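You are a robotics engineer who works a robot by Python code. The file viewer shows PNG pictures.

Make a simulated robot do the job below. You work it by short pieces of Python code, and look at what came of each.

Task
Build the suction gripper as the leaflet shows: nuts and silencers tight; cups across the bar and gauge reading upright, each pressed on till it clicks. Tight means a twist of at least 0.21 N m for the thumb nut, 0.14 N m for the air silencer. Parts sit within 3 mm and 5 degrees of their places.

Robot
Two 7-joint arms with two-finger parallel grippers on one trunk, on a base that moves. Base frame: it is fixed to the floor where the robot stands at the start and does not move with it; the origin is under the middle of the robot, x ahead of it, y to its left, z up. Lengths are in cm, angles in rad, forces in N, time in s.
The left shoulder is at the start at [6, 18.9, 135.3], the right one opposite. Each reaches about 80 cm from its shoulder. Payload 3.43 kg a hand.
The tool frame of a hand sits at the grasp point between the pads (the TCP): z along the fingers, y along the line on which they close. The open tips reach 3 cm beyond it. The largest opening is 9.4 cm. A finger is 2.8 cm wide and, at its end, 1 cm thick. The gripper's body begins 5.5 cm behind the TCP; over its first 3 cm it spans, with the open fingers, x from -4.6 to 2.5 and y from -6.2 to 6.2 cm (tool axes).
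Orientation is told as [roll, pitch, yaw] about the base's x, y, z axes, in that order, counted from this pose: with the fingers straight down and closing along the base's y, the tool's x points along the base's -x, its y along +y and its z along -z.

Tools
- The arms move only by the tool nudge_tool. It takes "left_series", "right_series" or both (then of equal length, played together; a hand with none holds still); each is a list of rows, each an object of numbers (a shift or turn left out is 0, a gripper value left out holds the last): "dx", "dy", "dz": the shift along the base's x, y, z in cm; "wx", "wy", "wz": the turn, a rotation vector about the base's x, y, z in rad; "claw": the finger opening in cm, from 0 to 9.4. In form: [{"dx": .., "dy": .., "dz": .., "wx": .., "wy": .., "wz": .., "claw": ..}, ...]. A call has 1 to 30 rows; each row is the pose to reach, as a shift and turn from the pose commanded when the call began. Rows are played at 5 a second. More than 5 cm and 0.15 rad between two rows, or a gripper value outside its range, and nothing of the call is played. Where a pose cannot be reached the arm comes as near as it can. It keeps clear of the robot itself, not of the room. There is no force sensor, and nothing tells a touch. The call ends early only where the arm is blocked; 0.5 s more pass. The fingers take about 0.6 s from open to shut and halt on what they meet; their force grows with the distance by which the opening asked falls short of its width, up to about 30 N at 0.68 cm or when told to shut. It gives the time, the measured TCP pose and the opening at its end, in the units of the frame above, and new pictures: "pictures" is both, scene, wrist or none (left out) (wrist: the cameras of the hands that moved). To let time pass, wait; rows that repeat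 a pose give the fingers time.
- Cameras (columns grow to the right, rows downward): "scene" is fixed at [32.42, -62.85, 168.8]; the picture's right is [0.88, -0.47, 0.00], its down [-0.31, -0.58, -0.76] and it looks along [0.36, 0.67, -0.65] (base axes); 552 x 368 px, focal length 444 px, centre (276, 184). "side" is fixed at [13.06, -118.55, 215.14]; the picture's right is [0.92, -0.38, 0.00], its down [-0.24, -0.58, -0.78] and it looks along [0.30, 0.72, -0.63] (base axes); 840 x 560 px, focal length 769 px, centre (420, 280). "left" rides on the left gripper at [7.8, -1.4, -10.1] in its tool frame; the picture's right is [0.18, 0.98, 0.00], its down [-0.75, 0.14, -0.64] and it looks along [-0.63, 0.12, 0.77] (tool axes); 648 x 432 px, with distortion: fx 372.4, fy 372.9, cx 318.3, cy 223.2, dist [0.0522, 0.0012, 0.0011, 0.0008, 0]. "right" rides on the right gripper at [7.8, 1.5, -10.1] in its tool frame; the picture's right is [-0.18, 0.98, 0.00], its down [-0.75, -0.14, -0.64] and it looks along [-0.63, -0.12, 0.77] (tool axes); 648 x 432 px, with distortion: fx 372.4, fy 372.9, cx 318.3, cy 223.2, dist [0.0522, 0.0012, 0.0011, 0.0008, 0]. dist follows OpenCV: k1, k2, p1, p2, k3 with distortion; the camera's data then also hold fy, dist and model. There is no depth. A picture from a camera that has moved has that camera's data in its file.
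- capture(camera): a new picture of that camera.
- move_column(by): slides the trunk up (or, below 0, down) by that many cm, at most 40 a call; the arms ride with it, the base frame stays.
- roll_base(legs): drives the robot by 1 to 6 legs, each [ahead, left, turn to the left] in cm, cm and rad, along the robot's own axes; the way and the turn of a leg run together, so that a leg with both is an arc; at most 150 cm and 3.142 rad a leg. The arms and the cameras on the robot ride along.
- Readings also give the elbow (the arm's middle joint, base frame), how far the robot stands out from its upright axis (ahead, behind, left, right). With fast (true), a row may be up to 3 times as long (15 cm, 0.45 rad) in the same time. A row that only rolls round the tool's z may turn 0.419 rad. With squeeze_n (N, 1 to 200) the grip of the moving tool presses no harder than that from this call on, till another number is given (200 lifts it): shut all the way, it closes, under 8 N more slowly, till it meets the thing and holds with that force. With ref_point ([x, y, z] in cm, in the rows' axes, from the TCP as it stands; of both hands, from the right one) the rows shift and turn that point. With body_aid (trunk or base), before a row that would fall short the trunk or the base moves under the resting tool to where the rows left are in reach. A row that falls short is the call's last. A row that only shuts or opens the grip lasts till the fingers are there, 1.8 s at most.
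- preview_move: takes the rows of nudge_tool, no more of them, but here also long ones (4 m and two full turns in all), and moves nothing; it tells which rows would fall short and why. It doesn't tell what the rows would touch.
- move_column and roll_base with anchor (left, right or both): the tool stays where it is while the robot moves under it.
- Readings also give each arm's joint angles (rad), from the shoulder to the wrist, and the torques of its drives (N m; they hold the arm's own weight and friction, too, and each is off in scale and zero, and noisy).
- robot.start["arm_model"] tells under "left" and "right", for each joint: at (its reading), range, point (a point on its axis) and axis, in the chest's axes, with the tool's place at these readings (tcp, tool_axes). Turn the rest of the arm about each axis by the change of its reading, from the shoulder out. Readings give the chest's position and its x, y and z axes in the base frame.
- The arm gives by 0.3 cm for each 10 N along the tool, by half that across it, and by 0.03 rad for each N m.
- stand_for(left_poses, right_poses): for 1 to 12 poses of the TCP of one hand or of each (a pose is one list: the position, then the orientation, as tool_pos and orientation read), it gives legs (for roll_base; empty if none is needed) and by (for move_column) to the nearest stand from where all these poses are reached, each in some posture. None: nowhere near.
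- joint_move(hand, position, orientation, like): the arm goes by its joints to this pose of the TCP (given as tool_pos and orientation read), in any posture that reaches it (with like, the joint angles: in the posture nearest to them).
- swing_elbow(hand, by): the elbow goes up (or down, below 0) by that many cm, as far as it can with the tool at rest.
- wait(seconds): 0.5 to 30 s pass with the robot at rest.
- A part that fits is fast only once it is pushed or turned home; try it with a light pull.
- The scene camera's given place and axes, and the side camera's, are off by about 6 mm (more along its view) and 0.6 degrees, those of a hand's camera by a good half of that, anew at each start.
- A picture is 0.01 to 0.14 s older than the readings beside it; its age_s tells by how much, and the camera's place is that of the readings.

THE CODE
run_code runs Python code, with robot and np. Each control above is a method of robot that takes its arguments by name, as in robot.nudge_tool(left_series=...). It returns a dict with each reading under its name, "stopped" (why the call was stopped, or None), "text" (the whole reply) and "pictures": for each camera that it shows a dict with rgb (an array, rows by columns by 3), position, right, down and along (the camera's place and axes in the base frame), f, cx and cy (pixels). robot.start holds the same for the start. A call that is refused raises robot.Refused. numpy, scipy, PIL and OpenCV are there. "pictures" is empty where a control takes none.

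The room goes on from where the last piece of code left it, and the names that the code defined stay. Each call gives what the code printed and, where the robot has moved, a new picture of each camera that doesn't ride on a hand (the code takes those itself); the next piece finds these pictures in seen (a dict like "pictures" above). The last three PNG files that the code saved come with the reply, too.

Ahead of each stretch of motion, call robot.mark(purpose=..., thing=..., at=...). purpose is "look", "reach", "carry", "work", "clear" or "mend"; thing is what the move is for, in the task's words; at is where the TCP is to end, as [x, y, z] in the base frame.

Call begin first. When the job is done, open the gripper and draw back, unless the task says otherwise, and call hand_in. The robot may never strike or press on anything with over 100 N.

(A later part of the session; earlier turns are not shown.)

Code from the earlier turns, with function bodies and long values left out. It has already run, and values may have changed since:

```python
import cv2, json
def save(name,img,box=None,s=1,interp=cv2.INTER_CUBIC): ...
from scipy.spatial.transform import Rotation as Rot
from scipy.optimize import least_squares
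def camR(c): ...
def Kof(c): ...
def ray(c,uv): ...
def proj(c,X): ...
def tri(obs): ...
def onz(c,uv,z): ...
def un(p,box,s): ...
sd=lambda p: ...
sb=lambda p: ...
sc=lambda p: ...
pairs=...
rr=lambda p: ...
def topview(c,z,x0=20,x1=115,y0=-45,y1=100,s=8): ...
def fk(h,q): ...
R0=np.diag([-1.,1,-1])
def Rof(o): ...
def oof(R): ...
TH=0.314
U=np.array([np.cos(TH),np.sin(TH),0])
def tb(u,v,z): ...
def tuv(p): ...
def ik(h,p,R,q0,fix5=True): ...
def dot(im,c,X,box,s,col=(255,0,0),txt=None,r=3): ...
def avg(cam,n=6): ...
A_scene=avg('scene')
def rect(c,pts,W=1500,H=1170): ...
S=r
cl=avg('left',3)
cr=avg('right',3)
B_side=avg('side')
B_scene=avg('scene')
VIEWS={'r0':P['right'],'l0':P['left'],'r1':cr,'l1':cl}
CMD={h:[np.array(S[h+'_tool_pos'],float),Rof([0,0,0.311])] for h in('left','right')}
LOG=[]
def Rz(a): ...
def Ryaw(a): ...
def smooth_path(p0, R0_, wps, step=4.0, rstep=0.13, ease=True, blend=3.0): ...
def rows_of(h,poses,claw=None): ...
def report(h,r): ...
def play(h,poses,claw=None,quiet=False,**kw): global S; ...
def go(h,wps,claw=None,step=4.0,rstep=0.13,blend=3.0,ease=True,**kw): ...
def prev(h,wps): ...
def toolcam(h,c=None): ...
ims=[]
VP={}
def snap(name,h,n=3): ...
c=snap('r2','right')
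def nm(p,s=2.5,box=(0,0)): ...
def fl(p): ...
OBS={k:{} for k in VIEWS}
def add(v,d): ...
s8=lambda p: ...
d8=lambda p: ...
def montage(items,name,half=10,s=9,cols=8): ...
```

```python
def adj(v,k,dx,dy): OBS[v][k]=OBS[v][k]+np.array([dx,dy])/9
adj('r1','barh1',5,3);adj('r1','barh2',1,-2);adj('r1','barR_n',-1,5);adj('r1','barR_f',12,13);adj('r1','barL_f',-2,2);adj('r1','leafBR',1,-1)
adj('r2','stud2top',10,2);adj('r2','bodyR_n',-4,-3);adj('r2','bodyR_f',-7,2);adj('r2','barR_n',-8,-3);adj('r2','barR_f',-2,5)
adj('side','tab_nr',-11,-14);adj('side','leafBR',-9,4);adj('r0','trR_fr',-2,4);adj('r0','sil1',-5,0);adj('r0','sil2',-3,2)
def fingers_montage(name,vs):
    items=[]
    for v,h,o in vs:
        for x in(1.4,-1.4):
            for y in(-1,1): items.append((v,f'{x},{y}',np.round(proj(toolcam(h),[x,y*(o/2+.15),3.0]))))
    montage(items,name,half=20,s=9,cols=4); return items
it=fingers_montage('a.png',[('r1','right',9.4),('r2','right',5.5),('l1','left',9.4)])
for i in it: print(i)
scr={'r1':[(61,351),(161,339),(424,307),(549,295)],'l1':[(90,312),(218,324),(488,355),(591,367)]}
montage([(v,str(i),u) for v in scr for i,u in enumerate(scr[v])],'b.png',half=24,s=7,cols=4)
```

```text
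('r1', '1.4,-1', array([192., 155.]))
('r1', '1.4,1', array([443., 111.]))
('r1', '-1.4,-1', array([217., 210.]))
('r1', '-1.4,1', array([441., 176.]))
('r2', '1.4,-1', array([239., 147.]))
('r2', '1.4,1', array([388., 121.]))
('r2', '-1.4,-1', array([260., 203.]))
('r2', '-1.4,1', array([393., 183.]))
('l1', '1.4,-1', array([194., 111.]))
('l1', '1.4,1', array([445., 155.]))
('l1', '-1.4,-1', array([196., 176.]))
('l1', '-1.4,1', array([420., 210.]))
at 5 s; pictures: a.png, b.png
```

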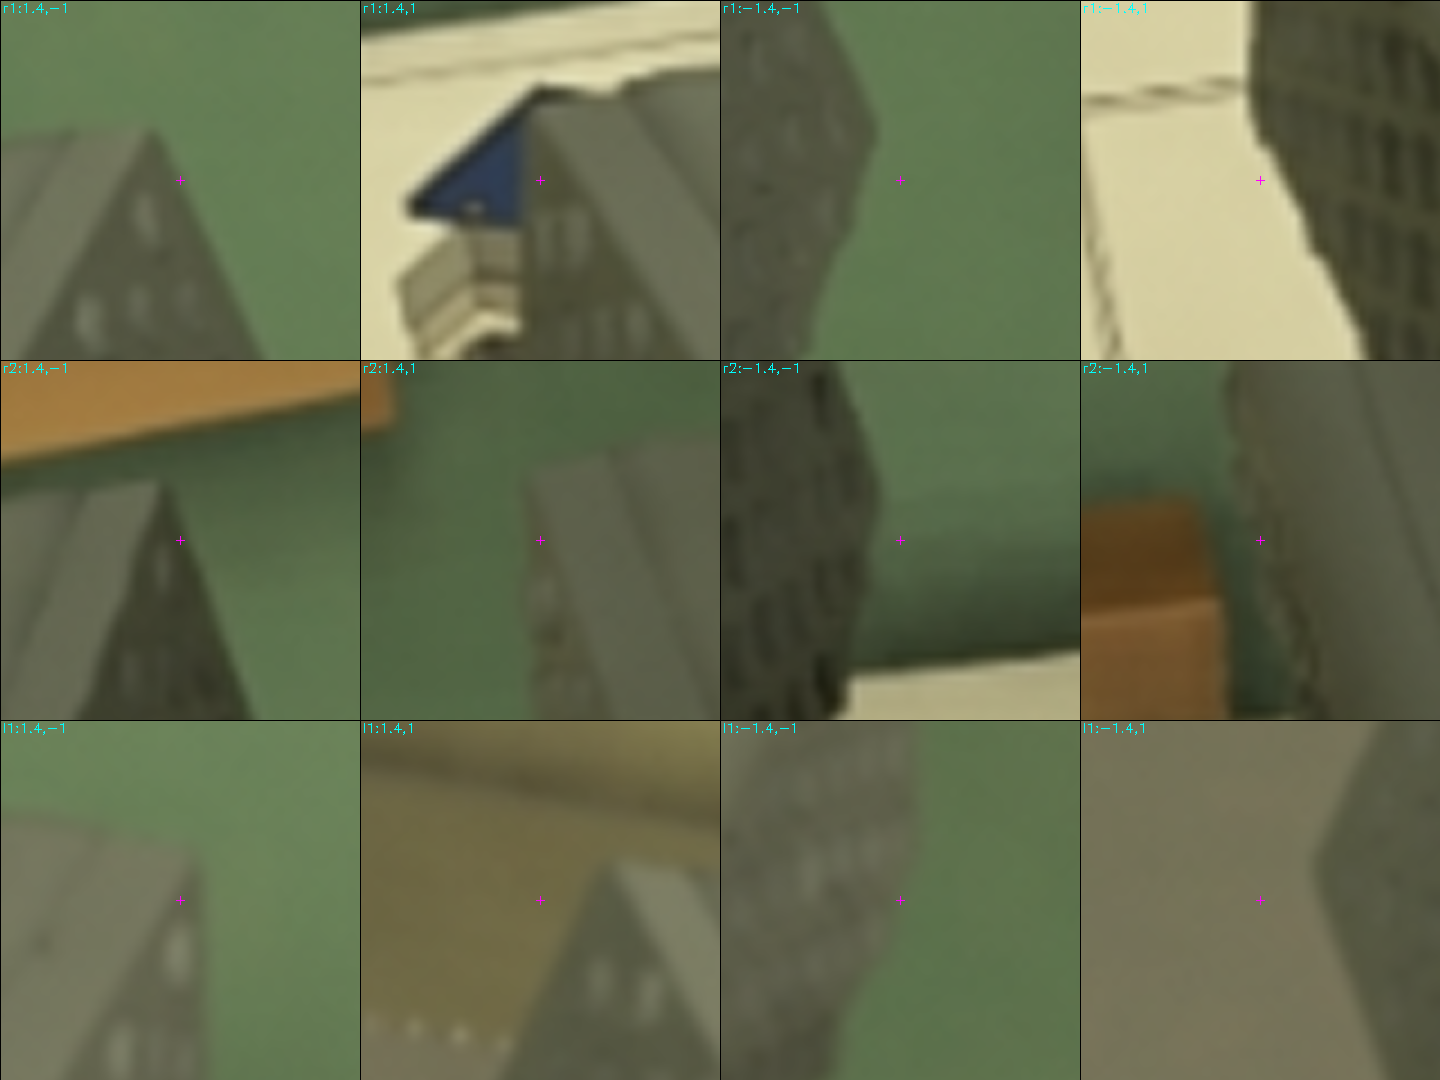

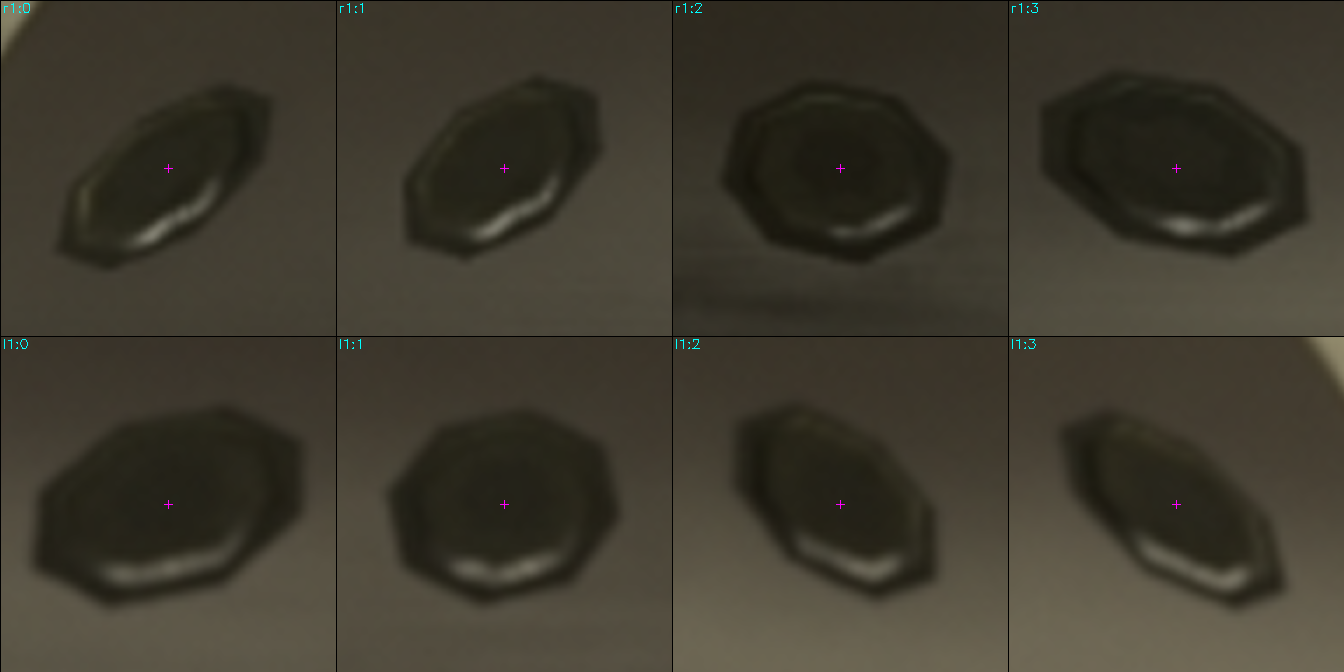

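```python
TOBS=[] # (hand,kind,sx,sy,open,uv)
def tf(h,o,sx,sy,c,d): TOBS.append((h,'tip',sx,sy,o,np.array(c,float)+(np.array(d)-180)/9))
tf('right',9.41,1,-1,(192,155),(152,127));tf('right',9.41,1,1,(443,111),(525-360,105));tf('right',9.41,-1,-1,(217,210),(880-720,130));tf('right',9.41,-1,1,(441,176),(1248-1080,108))
tf('right',5.5,1,-1,(239,147),(163,480-360));tf('right',5.5,1,1,(388,121),(522-360,470-360));tf('right',5.5,-1,-1,(260,203),(883-720,492-360))
tf('left',9.41,1,-1,(194,111),(199,848-720));tf('left',9.41,1,1,(445,155),(608-360,857-720));tf('left',9.41,-1,1,(420,210),(1310-1080,868-720))
for h,v,ds in(('right','r1',[(-4,7),(-1,0),(-4,3),(-2,-4)]),('left','l1',[(0,1),(0,2),(-5,-3),(-3,4)])):
    for i,(k,sy) in enumerate([('s2',-1),('s1',-1),('s1',1),('s2',1)]): TOBS.append((h,k,0,sy,0,np.array(scr[v][i])+np.array(ds[i])/7))
for v,h in(('r0','right'),('l0','left')):
    c=VIEWS[v];t=toolcam(h);Rt=camR(c)@camR(t).T;VP[v]=dict(h=h,cam=[c['position']-Rt@t['position'],Rt],read=[np.array(robot.start[h+'_tool_pos']),Rof(robot.start[h+'_orientation'])],open=9.41,cmd=None)
def fproj(pos,R,c,X):
    Xc=(np.atleast_2d(X)-pos)@R;x=Xc[:,0]/Xc[:,2];y=Xc[:,1]/Xc[:,2]
    if 'dist' in c:
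        k1,k2,p1,p2,_=c['dist'];r2=x*x+y*y;f=1+k1*r2+k2*r2*r2
        x,y=x*f+2*p1*x*y+p2*(r2+2*x*x),y*f+p1*(r2+2*y*y)+2*p2*x*y
    return np.stack([c['f']*x+c['cx'],c.get('fy',c['f'])*y+c['cy']],1)
def rv(w): return cv2.Rodrigues(np.asarray(w,float))[0]
EST={};PTS={};SAMEZ=[];VERT=[];PRI={}
TC={h:toolcam(h) for h in('left','right')};TCR={h:camR(TC[h]) for h in TC}
def base_pose(v):
    a=VP[v]['cam'];return a[0],a[1]
def ba(verbose=True,show=None,sp=0.05,sr=0.0012):
    views=[v for v in OBS if OBS[v]]
    cnt={}
    for v in views:
        for k in OBS[v]: cnt[k]=cnt.get(k,0)+1
    grp=set(k for g in SAMEZ+VERT for k in g)
    names=[k for k in cnt if cnt[k]>=2 or (k in PTS and k in grp)]
    blocks={'side':6,'scene':6,'right':6,'left':6,'geo':7}
    for v in views:
        if v in VP: blocks['v_'+v]=6
    for k in names: blocks['p_'+k]=3
    idx={};n=0
    for b,l in blocks.items(): idx[b]=slice(n,n+l);n+=l
    x0=np.zeros(n)
    for b in blocks:
        if b in EST: x0[idx[b]]=EST[b]
        elif b=='geo': x0[idx[b]]=[1.4,3,.15,2.4,-5.9,2.2,4.3]
        elif b[:2]=='p_':
            k=b[2:]; x0[idx[b]]=PTS[k] if k in PTS else tri([(VIEWS[v],OBS[v][k]) for v in views if k in OBS[v]])[0]
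    vk={v:[k for k in OBS[v] if k in names] for v in views}
    vu={v:np.array([OBS[v][k] for k in vk[v]]) for v in views}
    vi={v:np.array([np.arange(n)[idx['p_'+k]] for k in vk[v]]) for v in views}
    FR={v:camR(VIEWS[v]) for v in views}
    def res(x,det=False):
        out=[];D={}
        he={h:(TC[h]['position']+x[idx[h]][:3],rv(x[idx[h]][3:])@TCR[h]) for h in TC}
        for v in views:
            c=VIEWS[v]
            if v in VP:
                p,R=base_pose(v);d=x[idx['v_'+v]];p=p+d[:3];R=rv(d[3:])@R;hp,hR=he[VP[v]['h']];pos=p+R@hp;RR=R@hR;sg=.5
                k=3 if v in('r0','l0') else 1
                out+=[d[:3]/sp/k,d[3:]/sr/k]
            else:
                d=x[idx['side' if v.startswith('side') else 'scene']];pos=c['position']+d[:3];RR=rv(d[3:])@FR[v];sg=.3
            if len(vk[v]):
                e=fproj(pos,RR,c,x[vi[v]])-vu[v];out.append(e.ravel()/sg);D[v]=dict(zip(vk[v],e))
        g=x[idx['geo']];D['tool']={}
        for i,(h,k,sx,sy,o,u) in enumerate(TOBS):
            X=[sx*g[0],sy*(o/2+g[2]),g[1]] if k=='tip' else [g[3],sy*g[5 if k=='s1' else 6],g[4]]
            e=fproj(*he[h],TC[h],np.array(X))[0]-u;out.append(e/.6);D['tool'][f'{h[0]}{k}{i}']=e
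        out.append((g[:3]-[1.4,3,.15])/[.05,.05,.2]);out.append((g[3:5]-[2.45,-5.9])/[.2,.5])
        for b in('side','scene'): out.append(x[idx[b]]/[.7,.7,.7,.008,.008,.008])
        for b in TC: out.append(x[idx[b]]/[.22,.22,.22,.0045,.0045,.0045])
        for gp in SAMEZ:
            z=np.array([x[idx['p_'+k]][2] for k in gp if k in names])
            if len(z)>1: out.append((z-z.mean())/.015)
        for gp in VERT:
            z=np.array([x[idx['p_'+k]][:2] for k in gp if k in names])
            if len(z)>1: out.append(((z-z.mean(0))/.015).ravel())
        return D if det else np.concatenate(out)
    s=least_squares(res,x0,loss='soft_l1',f_scale=2,x_scale='jac')
    for b in blocks: EST[b]=s.x[idx[b]].copy()
    for k in names: PTS[k]=EST['p_'+k]
    sd_=np.sqrt(np.diag(np.linalg.pinv(s.jac.T@s.jac)))
    if verbose:
        D=res(s.x,True)
        for v in D:
            if D[v]:
                E=np.array(list(D[v].values()));bad={k:e.round(1).tolist() for k,e in D[v].items() if np.abs(e).max()>1}
                if bad or show is None: print(v,'rms',np.sqrt((E**2).mean()).round(2),bad)
        for b in('side','scene','right','left'): print(b,EST[b][:3],EST[b][3:]*1000,'sd',sd_[idx[b]][:3])
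        print('geo',EST['geo'])
        for k in names:
            if show is None or k in show: print(k,PTS[k],'uv',tuv(PTS[k])[:2],'sd',sd_[idx['p_'+k]])
def HE(h):
    c=dict(TC[h]);R=rv(EST[h][3:])@TCR[h];c.update(position=TC[h]['position']+EST[h][:3],right=R[:,0],down=R[:,1],along=R[:,2]);return c
def tpose(v):
    p,R=base_pose(v);d=EST.get('v_'+v,np.zeros(6));return p+d[:3],rv(d[3:])@R
def C(v):
    c=dict(VIEWS[v])
    if v in VP:
        p,R=tpose(v);t=HE(VP[v]['h']);pos=p+R@t['position'];RR=R@camR(t)
    else:
        d=EST['side' if v.startswith('side') else 'scene'];pos=c['position']+d[:3];RR=rv(d[3:])@camR(c)
    c.update(position=pos,right=RR[:,0],down=RR[:,1],along=RR[:,2]);return c
SAMEZ[:]=[['trR_nr','trR_nl','trR_fl','trR_fr'],['barh1','barh2','barR_n','barR_f','barL_f','barL_n'],['f1','f2'],['sil1','sil2'],['pk1','pk2','bodyR_n','bodyR_f'],['ps1','pg','ps2','shR_n']]
ba()
```

```text
r0 rms 0.32 {}
r1 rms 0.13 {}
r2 rms 0.16 {}
side rms 0.18 {}
scene rms 0.12 {}
tool rms 0.17 {}
side [-0.    0.5  -0.08] [ 3.08 -2.    1.96] sd [0.46 0.44 0.49]
scene [ 0.22 -0.15  0.13] [-4.26 -2.98  8.48] sd [0.31 0.28 0.31]
right [-0.39  0.02 -0.08] [-2.11  6.27  4.11] sd [0.06 0.03 0.1 ]
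left [-0.3  -0.14  0.22] [-1.46 -3.73 -1.08] sd [0.06 0.03 0.1 ]
geo [ 1.38  3.    0.12  2.44 -6.5   2.19  4.  ]
sil1 [57.65 -9.77 90.62] uv [  9.73 -28.47] sd [0.11 0.12 0.21]
sil2 [ 62.2  -23.01  90.62] uv [  9.98 -42.47] sd [0.12 0.1  0.21]
trR_nr [ 59.92 -27.58  86.74] uv [  6.4  -46.11] sd [0.1  0.09 0.17]
trR_nl [53.3  -7.72 86.74] uv [  6.23 -25.17] sd [0.09 0.09 0.17]
trR_fl [66.49 -3.2  86.74] uv [ 20.17 -24.95] sd [0.1  0.07 0.17]
trR_fr [ 73.23 -23.11  86.74] uv [ 20.43 -45.97] sd [0.11 0.08 0.16]
tab_nr [ 56.17 -37.39  84.65] uv [ -0.21 -54.28] sd [0.13 0.12 0.24]
barh1 [76.31  4.48 88.87] uv [ 31.88 -20.68] sd [0.1  0.09 0.15]
barh2 [ 84.52 -26.53  88.87] uv [ 30.11 -52.71] sd [0.13 0.09 0.15]
barR_n [ 82.6  -29.08  88.87] uv [ 27.5  -54.53] sd [0.12 0.09 0.15]
barR_f [ 87.48 -27.86  88.86] uv [ 32.52 -54.89] sd [0.13 0.09 0.15]
barL_f [78.24  7.06 88.87] uv [ 34.51 -18.82] sd [0.11 0.09 0.15]
leafBR [88.4  -5.08 85.32] uv [ 40.43 -33.5 ] sd [0.15 0.1  0.21]
f1 [62.74 -8.46 90.04] uv [ 14.98 -28.8 ] sd [0.09 0.06 0.16]
f2 [ 66.43 -18.1   90.04] uv [ 15.51 -39.11] sd [0.09 0.07 0.16]
bodyR_n [60.04  2.55 95.08] uv [ 15.81 -17.49] sd [0.09 0.16 0.26]
bodyR_f [65.3   4.25 95.08] uv [ 21.34 -17.5 ] sd [0.14 0.18 0.26]
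gauge [ 59.82 -16.64  89.67] uv [  9.68 -35.67] sd [0.21 0.36 0.54]
barL_n [73.32  5.63 88.87] uv [ 29.39 -18.66] sd [0.11 0.12 0.15]
pk1 [55.   26.82 95.08] uv [18.52  7.15] sd [0.13 0.28 0.26]
pk2 [59.13 14.1  95.08] uv [18.51 -6.23] sd [0.12 0.23 0.26]
ps1 [48.27 27.33 93.62] uv [12.27  9.72] sd [0.24 1.   0.84]
pg [51.02 18.75 93.62] uv [12.24  0.71] sd [0.25 0.92 0.84]
ps2 [53.81 10.19 93.62] uv [12.25 -8.29] sd [0.27 0.85 0.84]
shR_n [52.28  6.51 93.62] uv [  9.65 -11.33] sd [0.26 0.81 0.84]
at 5 s; pictures: none, as the robot has not moved
```

```python
def ortho(c,ctr,half=3,s=60,z=None,ang=TH):
    # top view in bench axes (up = away from robot), on plane z
    z=ctr[2] if z is None else z
    hu,hv=(half,half) if np.isscalar(half) else half
    a=(np.arange(int(2*hu*s))+.5)/s-hu;b=(np.arange(int(2*hv*s))+.5)/s-hv
    A,B=np.meshgrid(-a,-b,indexing='ij');u=np.array([np.cos(ang),np.sin(ang),0]);v=np.array([-np.sin(ang),np.cos(ang),0])
    X=np.array([ctr[0],ctr[1],z])+A.reshape(-1,1)*u+B.reshape(-1,1)*v
    uv=fproj(c['position'],camR(c),c,X).reshape(*A.shape,2).astype(np.float32)
    return cv2.remap(c['rgb'],uv[...,0],uv[...,1],cv2.INTER_CUBIC)
def circ(c,ctr,r0,span=0.25,sign=0,n=72,arc=None,ch=None,it=3,fixr=False):
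    # fit a horizontal circle to image edges; returns centre, radius, rms
    ctr=np.array(ctr,float);r=r0;img=c['rgb'].astype(np.float32);R=camR(c)
    for _ in range(it):
        th=np.linspace(0,2*np.pi,n,endpoint=False) if arc is None else np.linspace(*arc,n)
        rs=np.linspace(r-span,r+span,41);d=np.stack([np.cos(th),np.sin(th),0*th],1)
        X=ctr+d[:,None,:]*rs[None,:,None]
        uv=fproj(c['position'],R,c,X.reshape(-1,3)).reshape(n,-1,2).astype(np.float32)
        I=cv2.remap(img,uv[...,0],uv[...,1],cv2.INTER_CUBIC)
        from scipy.ndimage import gaussian_filter1d
        G=gaussian_filter1d(I,2,axis=1,order=1,mode='nearest')
        g=np.linalg.norm(G,axis=2) if sign==0 else sign*(G.mean(2) if ch is None else G@np.array(ch,np.float32))
        j=g.argmax(1);E=ctr+d*rs[j][:,None];ok=(j>0)&(j<40)
        s=least_squares(lambda x:np.linalg.norm(E[ok,:2]-x[:2],axis=1)-(r0 if fixr else x[2]),[ctr[0],ctr[1],r],loss='cauchy',f_scale=.02)
        ctr[:2]=s.x[:2];r=r0 if fixr else s.x[2];span=max(span*.7,.1)
    return ctr,r,float(np.median(np.abs(s.fun)))
for k in('f1','f2'): print(k,circ(C('r2'),PTS[k],1.1,sign=1))
for k in('pk1','pk2'): print(k,circ(C('scene'),PTS[k],1.15,.5,sign=1),circ(C('side'),PTS[k],1.15,.5,sign=1))
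for k in('barh1','barh2'): print(k,circ(C('r1'),PTS[k],.5,sign=1))
f=PTS['f1']
go('right',[([f[0],f[1],96],Ryaw(TH))],claw=4.6)
c=snap('r3','right')
save('a.png',c['rgb'],(0,0,648,330),2.5)
```

```text
f1 (array([62.8 , -8.48, 90.04]), np.float64(1.101465686627538), 0.010509543980784297)
f2 (array([ 66.46, -18.08,  90.04]), np.float64(1.1317221529727934), 0.018426110006392604)
pk1 (array([54.97, 26.75, 95.08]), np.float64(1.1261897368763107), 0.024851869201521604) (array([54.95, 26.8 , 95.08]), np.float64(1.1499896837831847), 0.022412368872118393)
pk2 (array([59.1 , 14.06, 95.08]), np.float64(1.1212094515170041), 0.02919939977551378) (array([59.11, 14.06, 95.08]), np.float64(1.1549367089345175), 0.021419037916225125)
barh1 (array([76.33,  4.48, 88.87]), np.float64(0.474839546522708), 0.012600832437461545)
barh2 (array([ 84.52, -26.53,  88.87]), np.float64(0.47016404930421596), 0.012940622901464804)
right t 6.0 pos [62.74 -8.32 95.78] err [ 0.    0.14 -0.22] rerr [-1.  3. -3.] open 4.6 stop None
   q [0.777, 0.785, 0.768, 1.833, 0.003, -0.244, -0.78] tau [-0.6, -10.71, -4.76, 0.9, 0.09, -0.06, 0.01]
!! None ["right joints allow a turn about the tool's z of: [3.665, -2.094]"]
r3 cam-derived TCP [62.76 -8.45 95.74] minus cmd [ 0.03  0.01 -0.26] [-1.9  1.5 -3.7]
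at 6 s; pictures: scene, side, a.png
```

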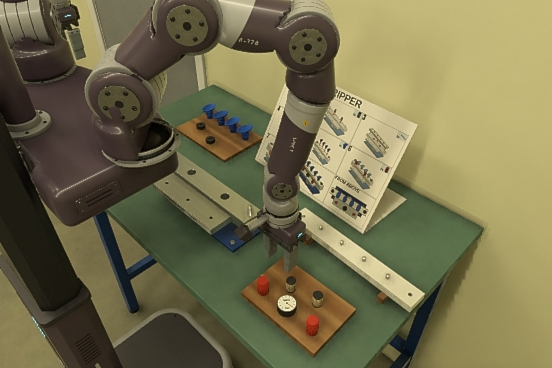

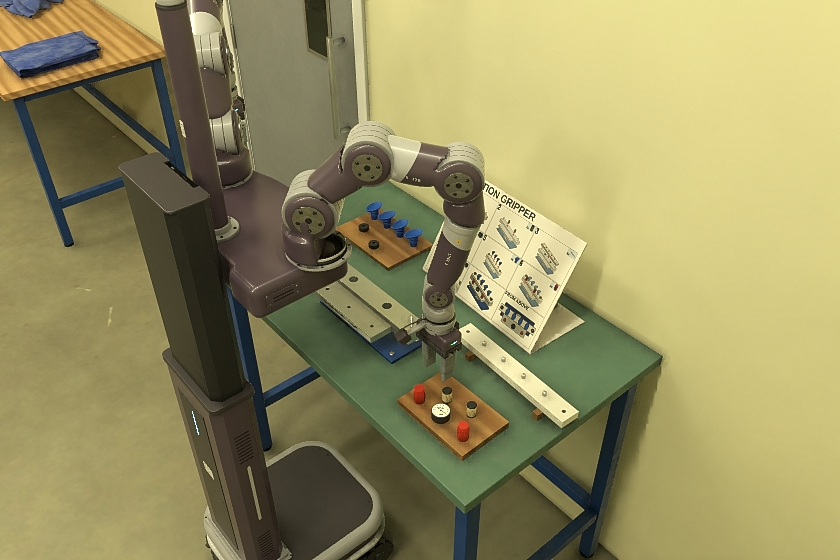

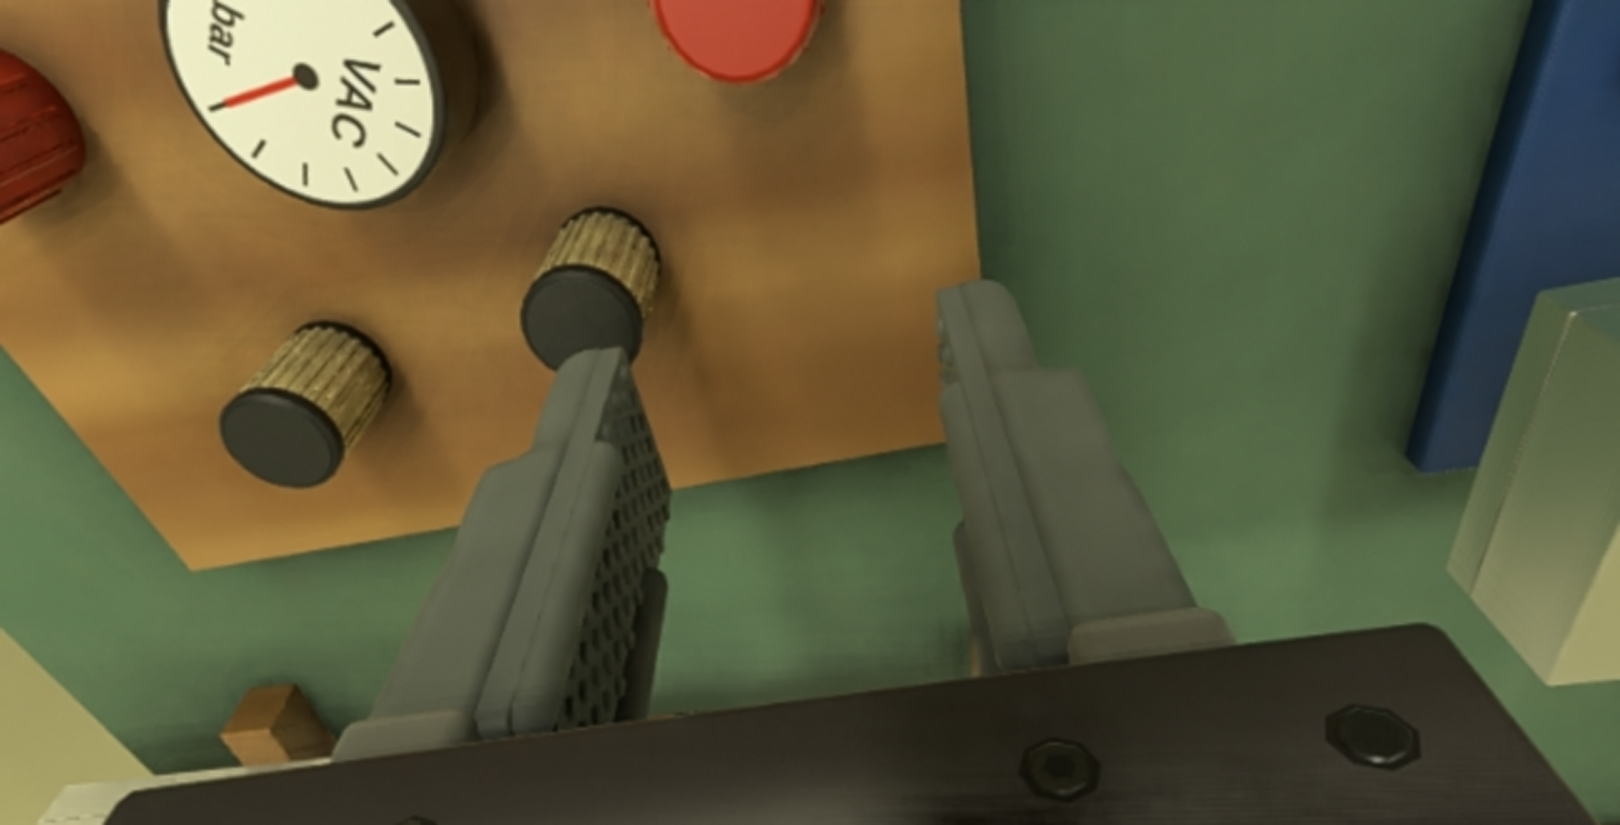

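```python
VIEWS['side3']=avg('side',3);VIEWS['scene3']=avg('scene',3)
add('r3',{'gauge':nm((305,76)),'trR_fr':nm((190,571))})
def addcirc(v,k,ctr,r0,**kw):
    c=C(v);X,r,e=circ(c,ctr,r0,**kw);add(v,{k:fproj(c['position'],camR(c),c,X)[0]});print(v,k,X,round(r,3),round(e,3));return X
addcirc('r2','f1',PTS['f1'],1.1,sign=1);addcirc('r2','f2',PTS['f2'],1.1,sign=1)
addcirc('r3','f2',PTS['f2'],1.1,sign=1)
X=addcirc('r3','f1b',onz(C('r3'),nm((582,320)),90.04),1.1,sign=1)
for v in('side3','scene3'): addcirc(v,'f1b',X,1.1,span=.5,sign=1)
SAMEZ[2].append('f1b')
ba(show=['f1','f2','f1b','gauge','pk1','pk2'])
save('a.png',np.hstack([B_scene['rgb'][230:360,230:370],VIEWS['scene3']['rgb'][230:360,230:370]]),s=5)
save('b.png',np.hstack([ortho(C('r3'),PTS['f2'],2),ortho(C('r3'),PTS['f1b'],2),ortho(C('r2'),PTS['f1'],2),ortho(C('r3'),PTS['gauge'],2)]))
```

```text
r2 f1 [62.8  -8.48 90.04] 1.101 0.011
r2 f2 [ 66.46 -18.08  90.04] 1.132 0.018
r3 f2 [ 66.46 -18.15  90.04] 1.164 0.036
r3 f1b [ 63.25 -12.28  90.04] 1.126 0.021
side3 f1b [ 63.25 -12.29  90.04] 1.126 0.028
scene3 f1b [ 63.24 -12.29  90.04] 1.105 0.029
side [ 0.13  0.56 -0.18] [ 3.38 -1.41  2.11] sd [0.45 0.41 0.49]
scene [ 0.31 -0.12  0.12] [-4.2  -2.13  8.57] sd [0.3  0.26 0.31]
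right [-0.4   0.02 -0.09] [-1.92  7.18  4.28] sd [0.06 0.03 0.1 ]
left [-0.31 -0.15  0.21] [-1.57 -2.98 -1.2 ] sd [0.06 0.03 0.1 ]
geo [ 1.38  3.    0.13  2.43 -6.5   2.19  4.  ]
f1 [62.77 -8.5  90.07] uv [ 15.   -28.84] sd [0.08 0.05 0.14]
f2 [ 66.44 -18.1   90.07] uv [ 15.52 -39.11] sd [0.08 0.06 0.14]
gauge [ 59.88 -16.51  89.51] uv [  9.77 -35.57] sd [0.07 0.05 0.15]
pk1 [54.99 26.76 95.14] uv [18.49  7.1 ] sd [0.12 0.26 0.25]
pk2 [59.11 14.04 95.14] uv [18.48 -6.27] sd [0.12 0.22 0.25]
f1b [ 63.24 -12.25  90.06] uv [ 14.28 -32.55] sd [0.08 0.05 0.14]
at 6 s; pictures: a.png, b.png
```

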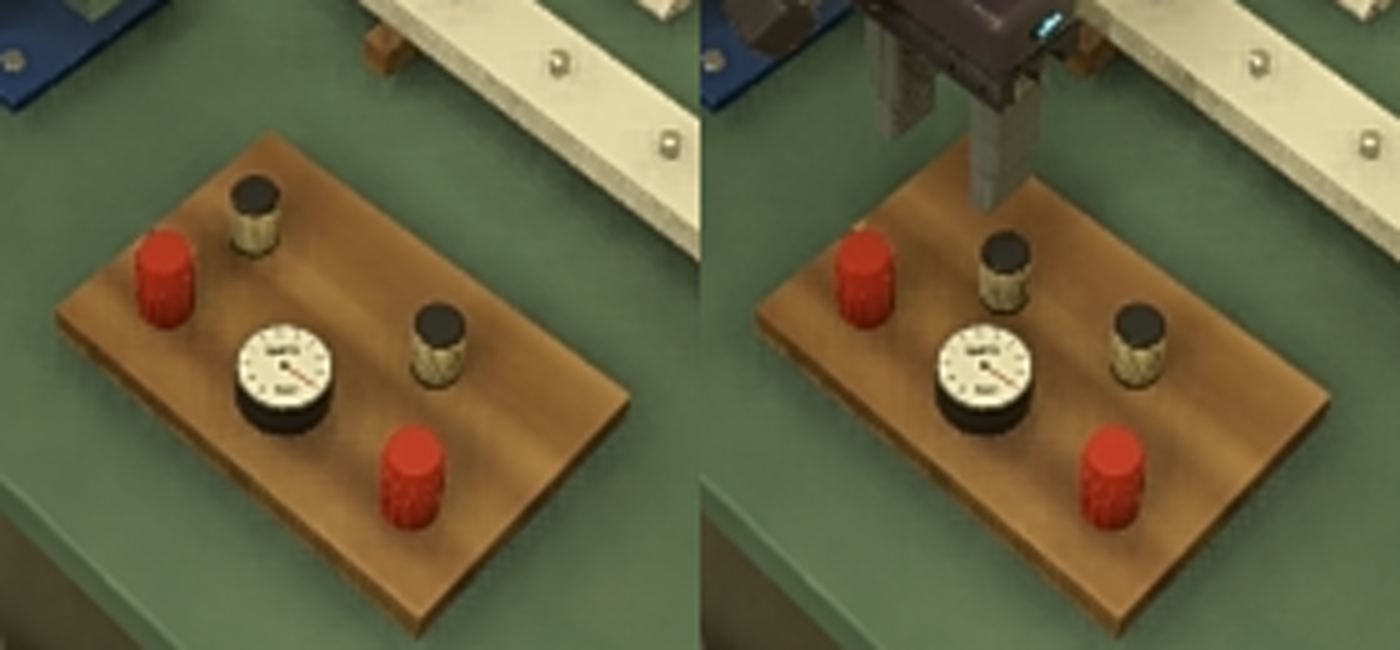

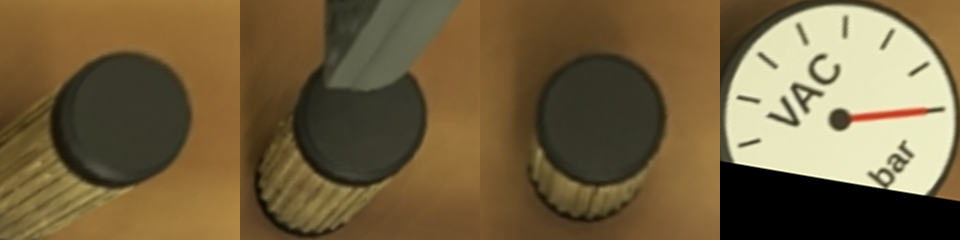

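```python
CMD['right'][0]=CMD['right'][0]+np.array([0.03,0.05,-0.25]); CMD['right'][1]=rv([-0.0015,0.001,-0.003])@CMD['right'][1]
f=PTS['f1b']+0.04*U
robot.mark(purpose="reach",thing="first filter",at=[float(f[0]),float(f[1]),91.9])
go('right',[([f[0],f[1],95.3],Ryaw(TH)),([f[0],f[1],91.9],Ryaw(TH))],step=2.5,blend=1.2)
c=snap('r4','right')
def overlay(c,items,box=(0,0,648,330),s=2.5):
    im=cv2.resize(c['rgb'][box[1]:box[3],box[0]:box[2]],None,fx=s,fy=s,interpolation=cv2.INTER_CUBIC).copy()
    for X,r,col in items:
        th=np.linspace(0,2*np.pi,37)
        uv=fproj(c['position'],camR(c),c,np.array(X)+r*np.stack([np.cos(th),np.sin(th),0*th],1))
        for q in (uv-np.array(box[:2])+.5)*s-.5: cv2.circle(im,(int(round(q[0])),int(round(q[1]))),1,col,-1)
    return im
p,_=tpose('r4')
save('a.png',overlay(C('r4'),[([p[0],p[1],90.06],1.05,(255,0,255)),([p[0],p[1],86.76],1.05,(255,0,255))],(150,40,480,280),4))
```

```text
right t 7.4 pos [ 63.45 -12.2   92.05] err [0.17 0.04 0.15] rerr [ 1. -1.  6.] open 4.6 stop None
   q [0.894, 0.937, 0.733, 1.667, -0.003, -0.194, -0.899] tau [-0.63, -11.55, -4.79, 0.93, 0.14, -0.09, -0.01]
!! None ["right joints allow a turn about the tool's z of: [3.84, -2.094]"]
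r4 cam-derived TCP [ 63.61 -12.06  91.92] minus cmd [0.33 0.18 0.02] [ 0.1 -0.6  6.7]
at 7 s; pictures: scene, side, a.png
```

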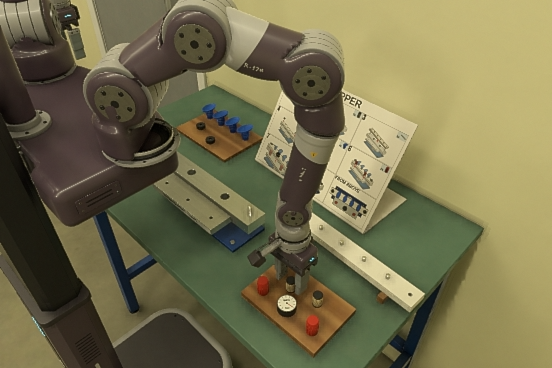

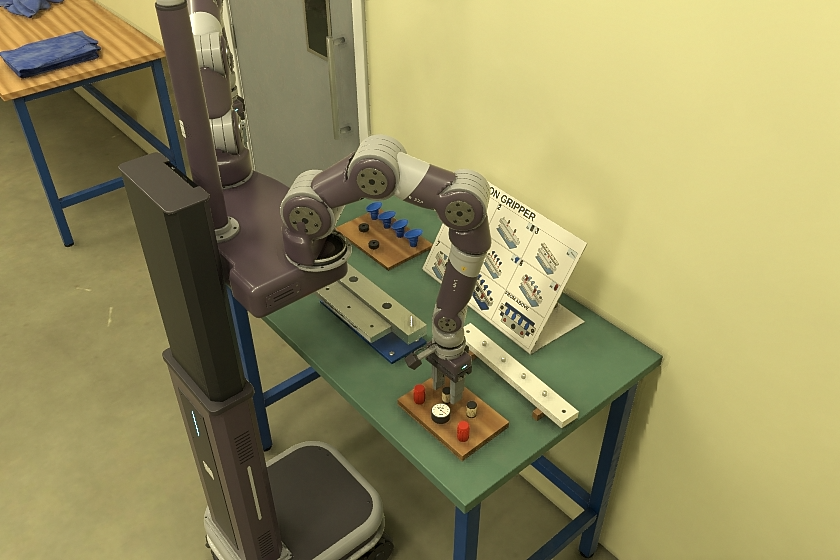

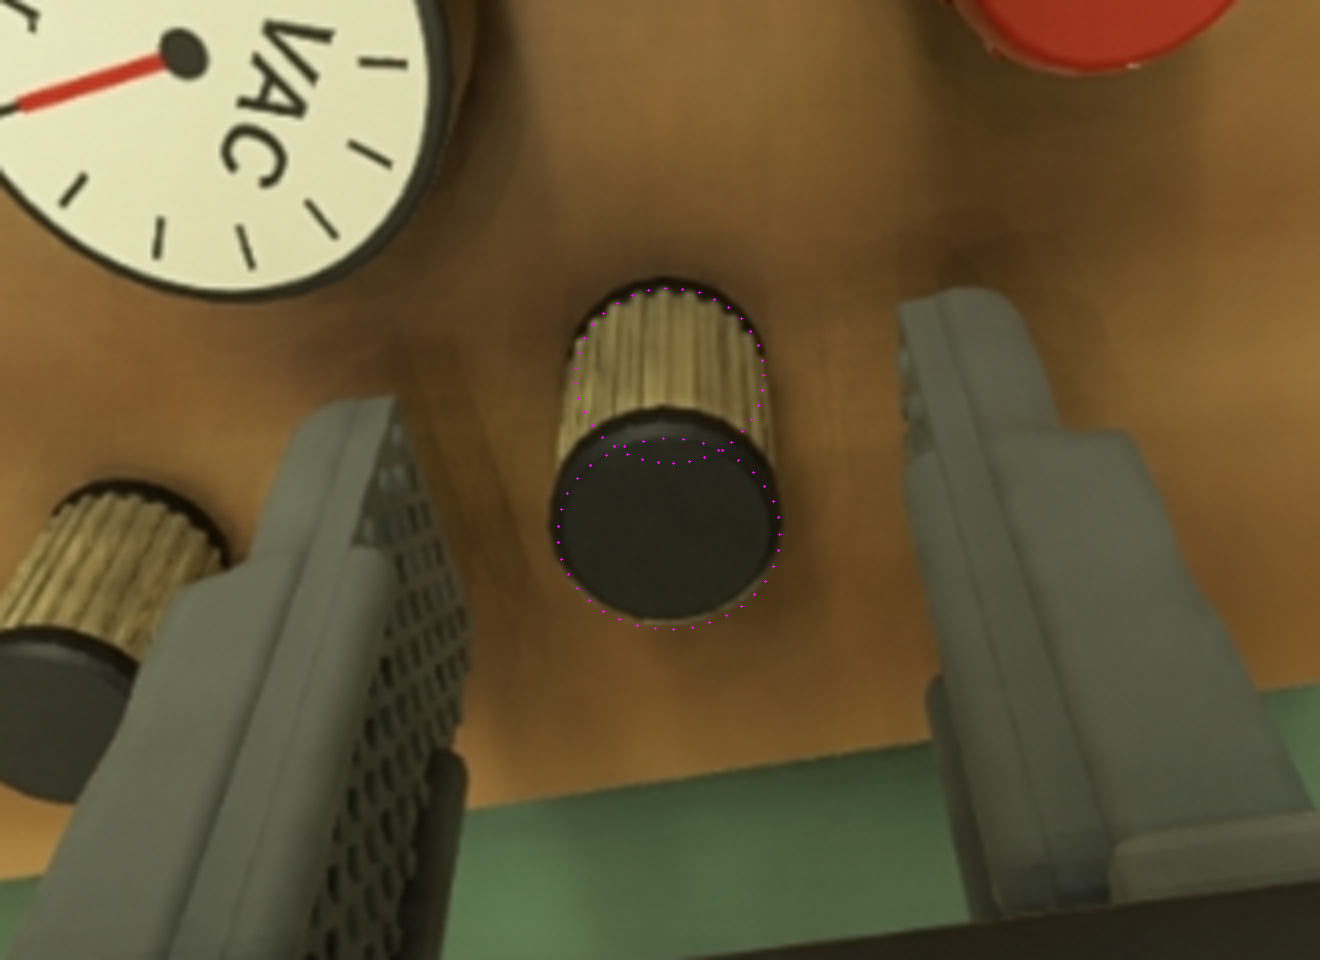

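```python
def base_pose(v):
    a=VP[v];L=[a['cam'],a['read']]+([a['cmd']] if a['cmd'] is not None and v not in('r1','r2','r3','l1') and not a.get('contact') else [])
    return np.mean([l[0] for l in L],0),Rot.from_matrix([l[1] for l in L]).mean().as_matrix()
add('r4',{'gauge':un((184,54),(150,40),4)})
addcirc('r4','f1b',onz(C('r4'),un((666,515),(150,40),4),90.06),1.1,sign=1)
ba(show=['f1b','f2','gauge','pk1','pk2'],sp=0.07,sr=0.002)
print('r4 pose',tpose('r4')[0],CMD['right'][0])
def hold(h): return (CMD[h][0].copy(),CMD[h][1].copy())
play('right',[hold('right')],claw=0,squeeze_n=15)
c=snap('r5','right')
save('a.png',c['rgb'],(150,40,480,280),4)
```

```text
r4 f1b [ 63.25 -12.22  90.06] 1.127 0.017
side [-0.    0.47 -0.11] [ 3.46 -2.02  1.91] sd [0.46 0.43 0.5 ]
scene [ 0.22 -0.15  0.16] [-4.17 -2.84  8.29] sd [0.31 0.27 0.32]
right [-0.38  0.01 -0.07] [-2.55  5.54  3.99] sd [0.06 0.03 0.1 ]
left [-0.3  -0.14  0.23] [-1.22 -4.31 -0.85] sd [0.06 0.03 0.1 ]
geo [ 1.38  3.    0.12  2.46 -6.51  2.19  3.99]
f2 [ 66.46 -18.09  90.04] uv [ 15.54 -39.1 ] sd [0.09 0.06 0.14]
gauge [ 59.88 -16.49  89.49] uv [  9.78 -35.55] sd [0.07 0.05 0.15]
pk1 [55.01 26.83 95.11] uv [18.53  7.16] sd [0.13 0.27 0.25]
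pk2 [59.13 14.1  95.11] uv [18.51 -6.22] sd [0.13 0.23 0.25]
f1b [ 63.25 -12.23  90.04] uv [ 14.3  -32.54] sd [0.08 0.05 0.14]
r4 pose [ 63.44 -12.18  91.96] [ 63.28 -12.24  91.9 ]
right t 9.2 pos [ 63.45 -12.21  92.1 ] err [0.17 0.03 0.2 ] rerr [-2.  2.  5.] open 2.07 stop None
   q [0.89, 0.935, 0.731, 1.667, 0.016, -0.192, -0.913] tau [0.4, -10.52, -5.07, 0.03, 0.1, -0.06, 0.01]
!! None ["right joints allow a turn about the tool's z of: [3.84, -2.094]"]
r5 cam-derived TCP [ 63.52 -12.12  91.87] minus cmd [ 0.24  0.12 -0.03] [-2.7  5.   5.9]
at 9 s; pictures: scene, side, a.png
```

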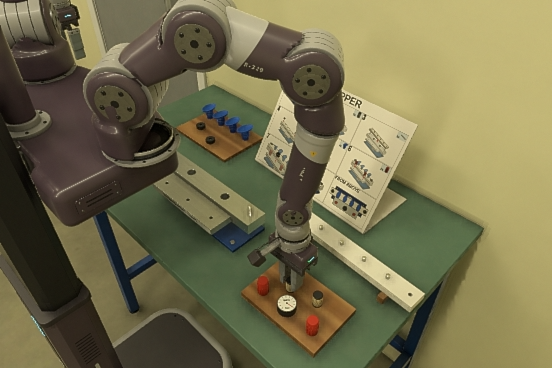

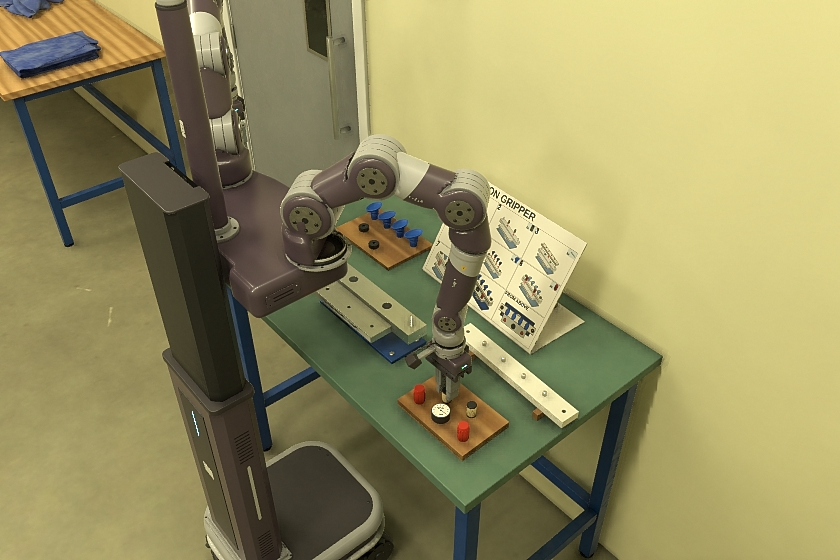

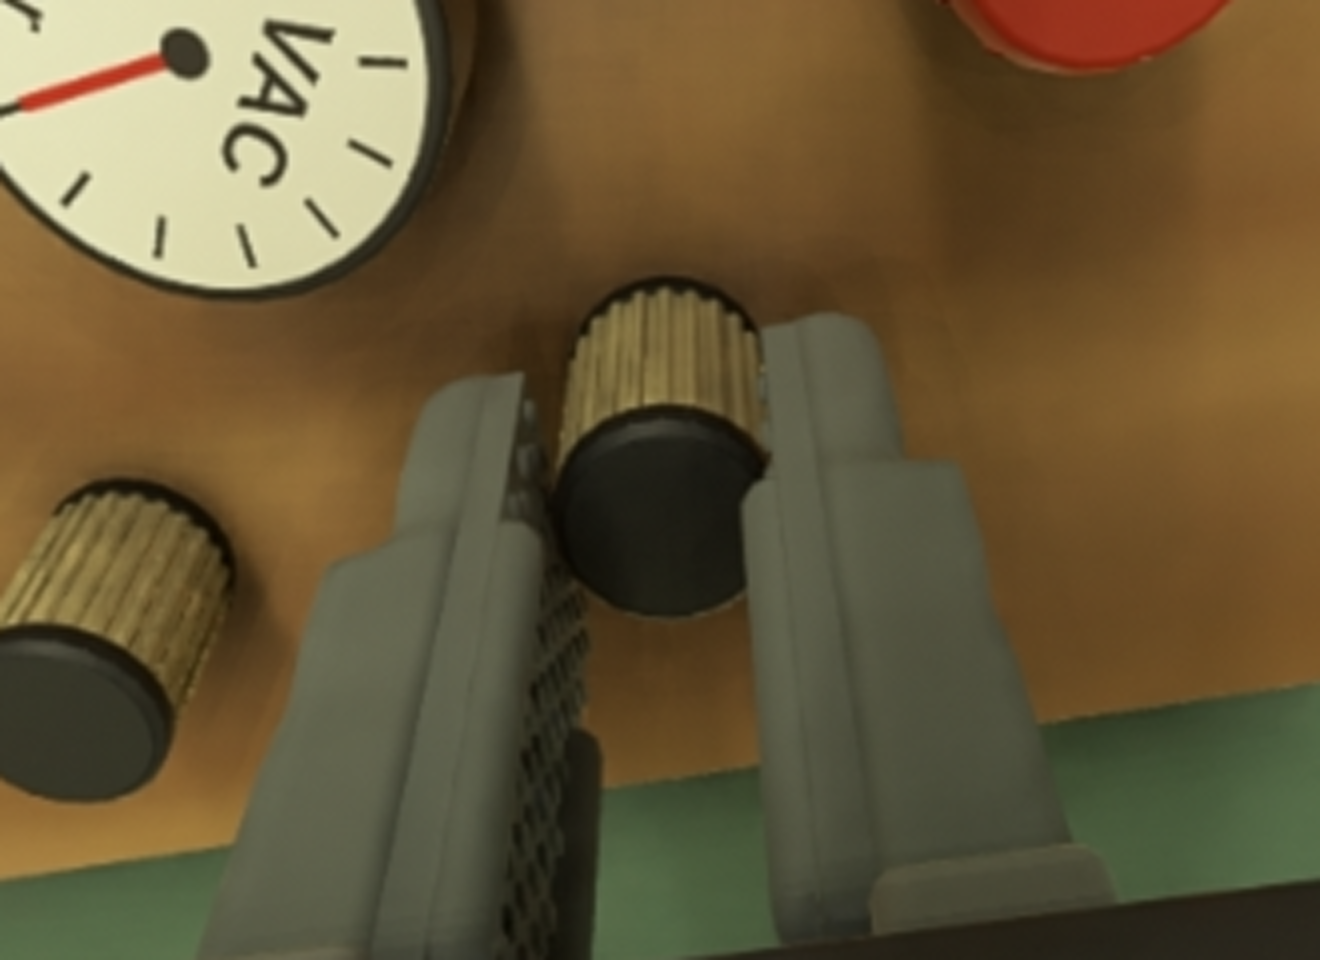

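```python
add('r5',{'gauge':un((185,53),(150,40),4)})
p=CMD['right'][0].copy();k=PTS['pk1']
robot.mark(purpose="carry",thing="first filter into the left pocket",at=[float(k[0]),float(k[1]),98.5])
wps=[([p[0],p[1],105.5],Ryaw(TH)),(tb(18.6,-4,105.5),Ryaw(TH)),([k[0]+.1,k[1],104.5],Ryaw(TH))]
prev('right',wps)
go('right',wps,blend=4)
c=snap('r6','right')
save('a.png',c['rgb'],(0,0,648,330),2.5)
```

```text
right hand would fall short: row 8, 9, 10, 11, 12, 13, 14, 15 (row 8: the arm would meet the robot's body; short by 1.9 cm and 0.0 rad; another posture of the arm reaches the last pose; with body_aid the robot looks for a place from which the rows are in reach)
right t 11.3 pos [ 61.25   1.8  105.66] err [  6.14 -25.03   1.16] rerr [-1.  1.  5.] open 2.07 stop None
   q [0.339, 0.379, 0.785, 2.182, 0.002, -0.204, -0.349] tau [-0.53, -7.78, -5.48, 0.16, 0.04, 0.07, 0.11]
!! None ["right hand out of reach, approached as far as the arm can: row 8 (row 8: the arm would meet the robot's body; short by 1.9 cm and 0.0 rad)", "right joints allow a turn about the tool's z of: [0.0, -2.618]"]
r6 cam-derived TCP [ 61.15   1.87 105.72] minus cmd [  6.04 -24.96   1.22] [-2.  -1.2  5.5]
at 11 s; pictures: scene, side, a.png
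```

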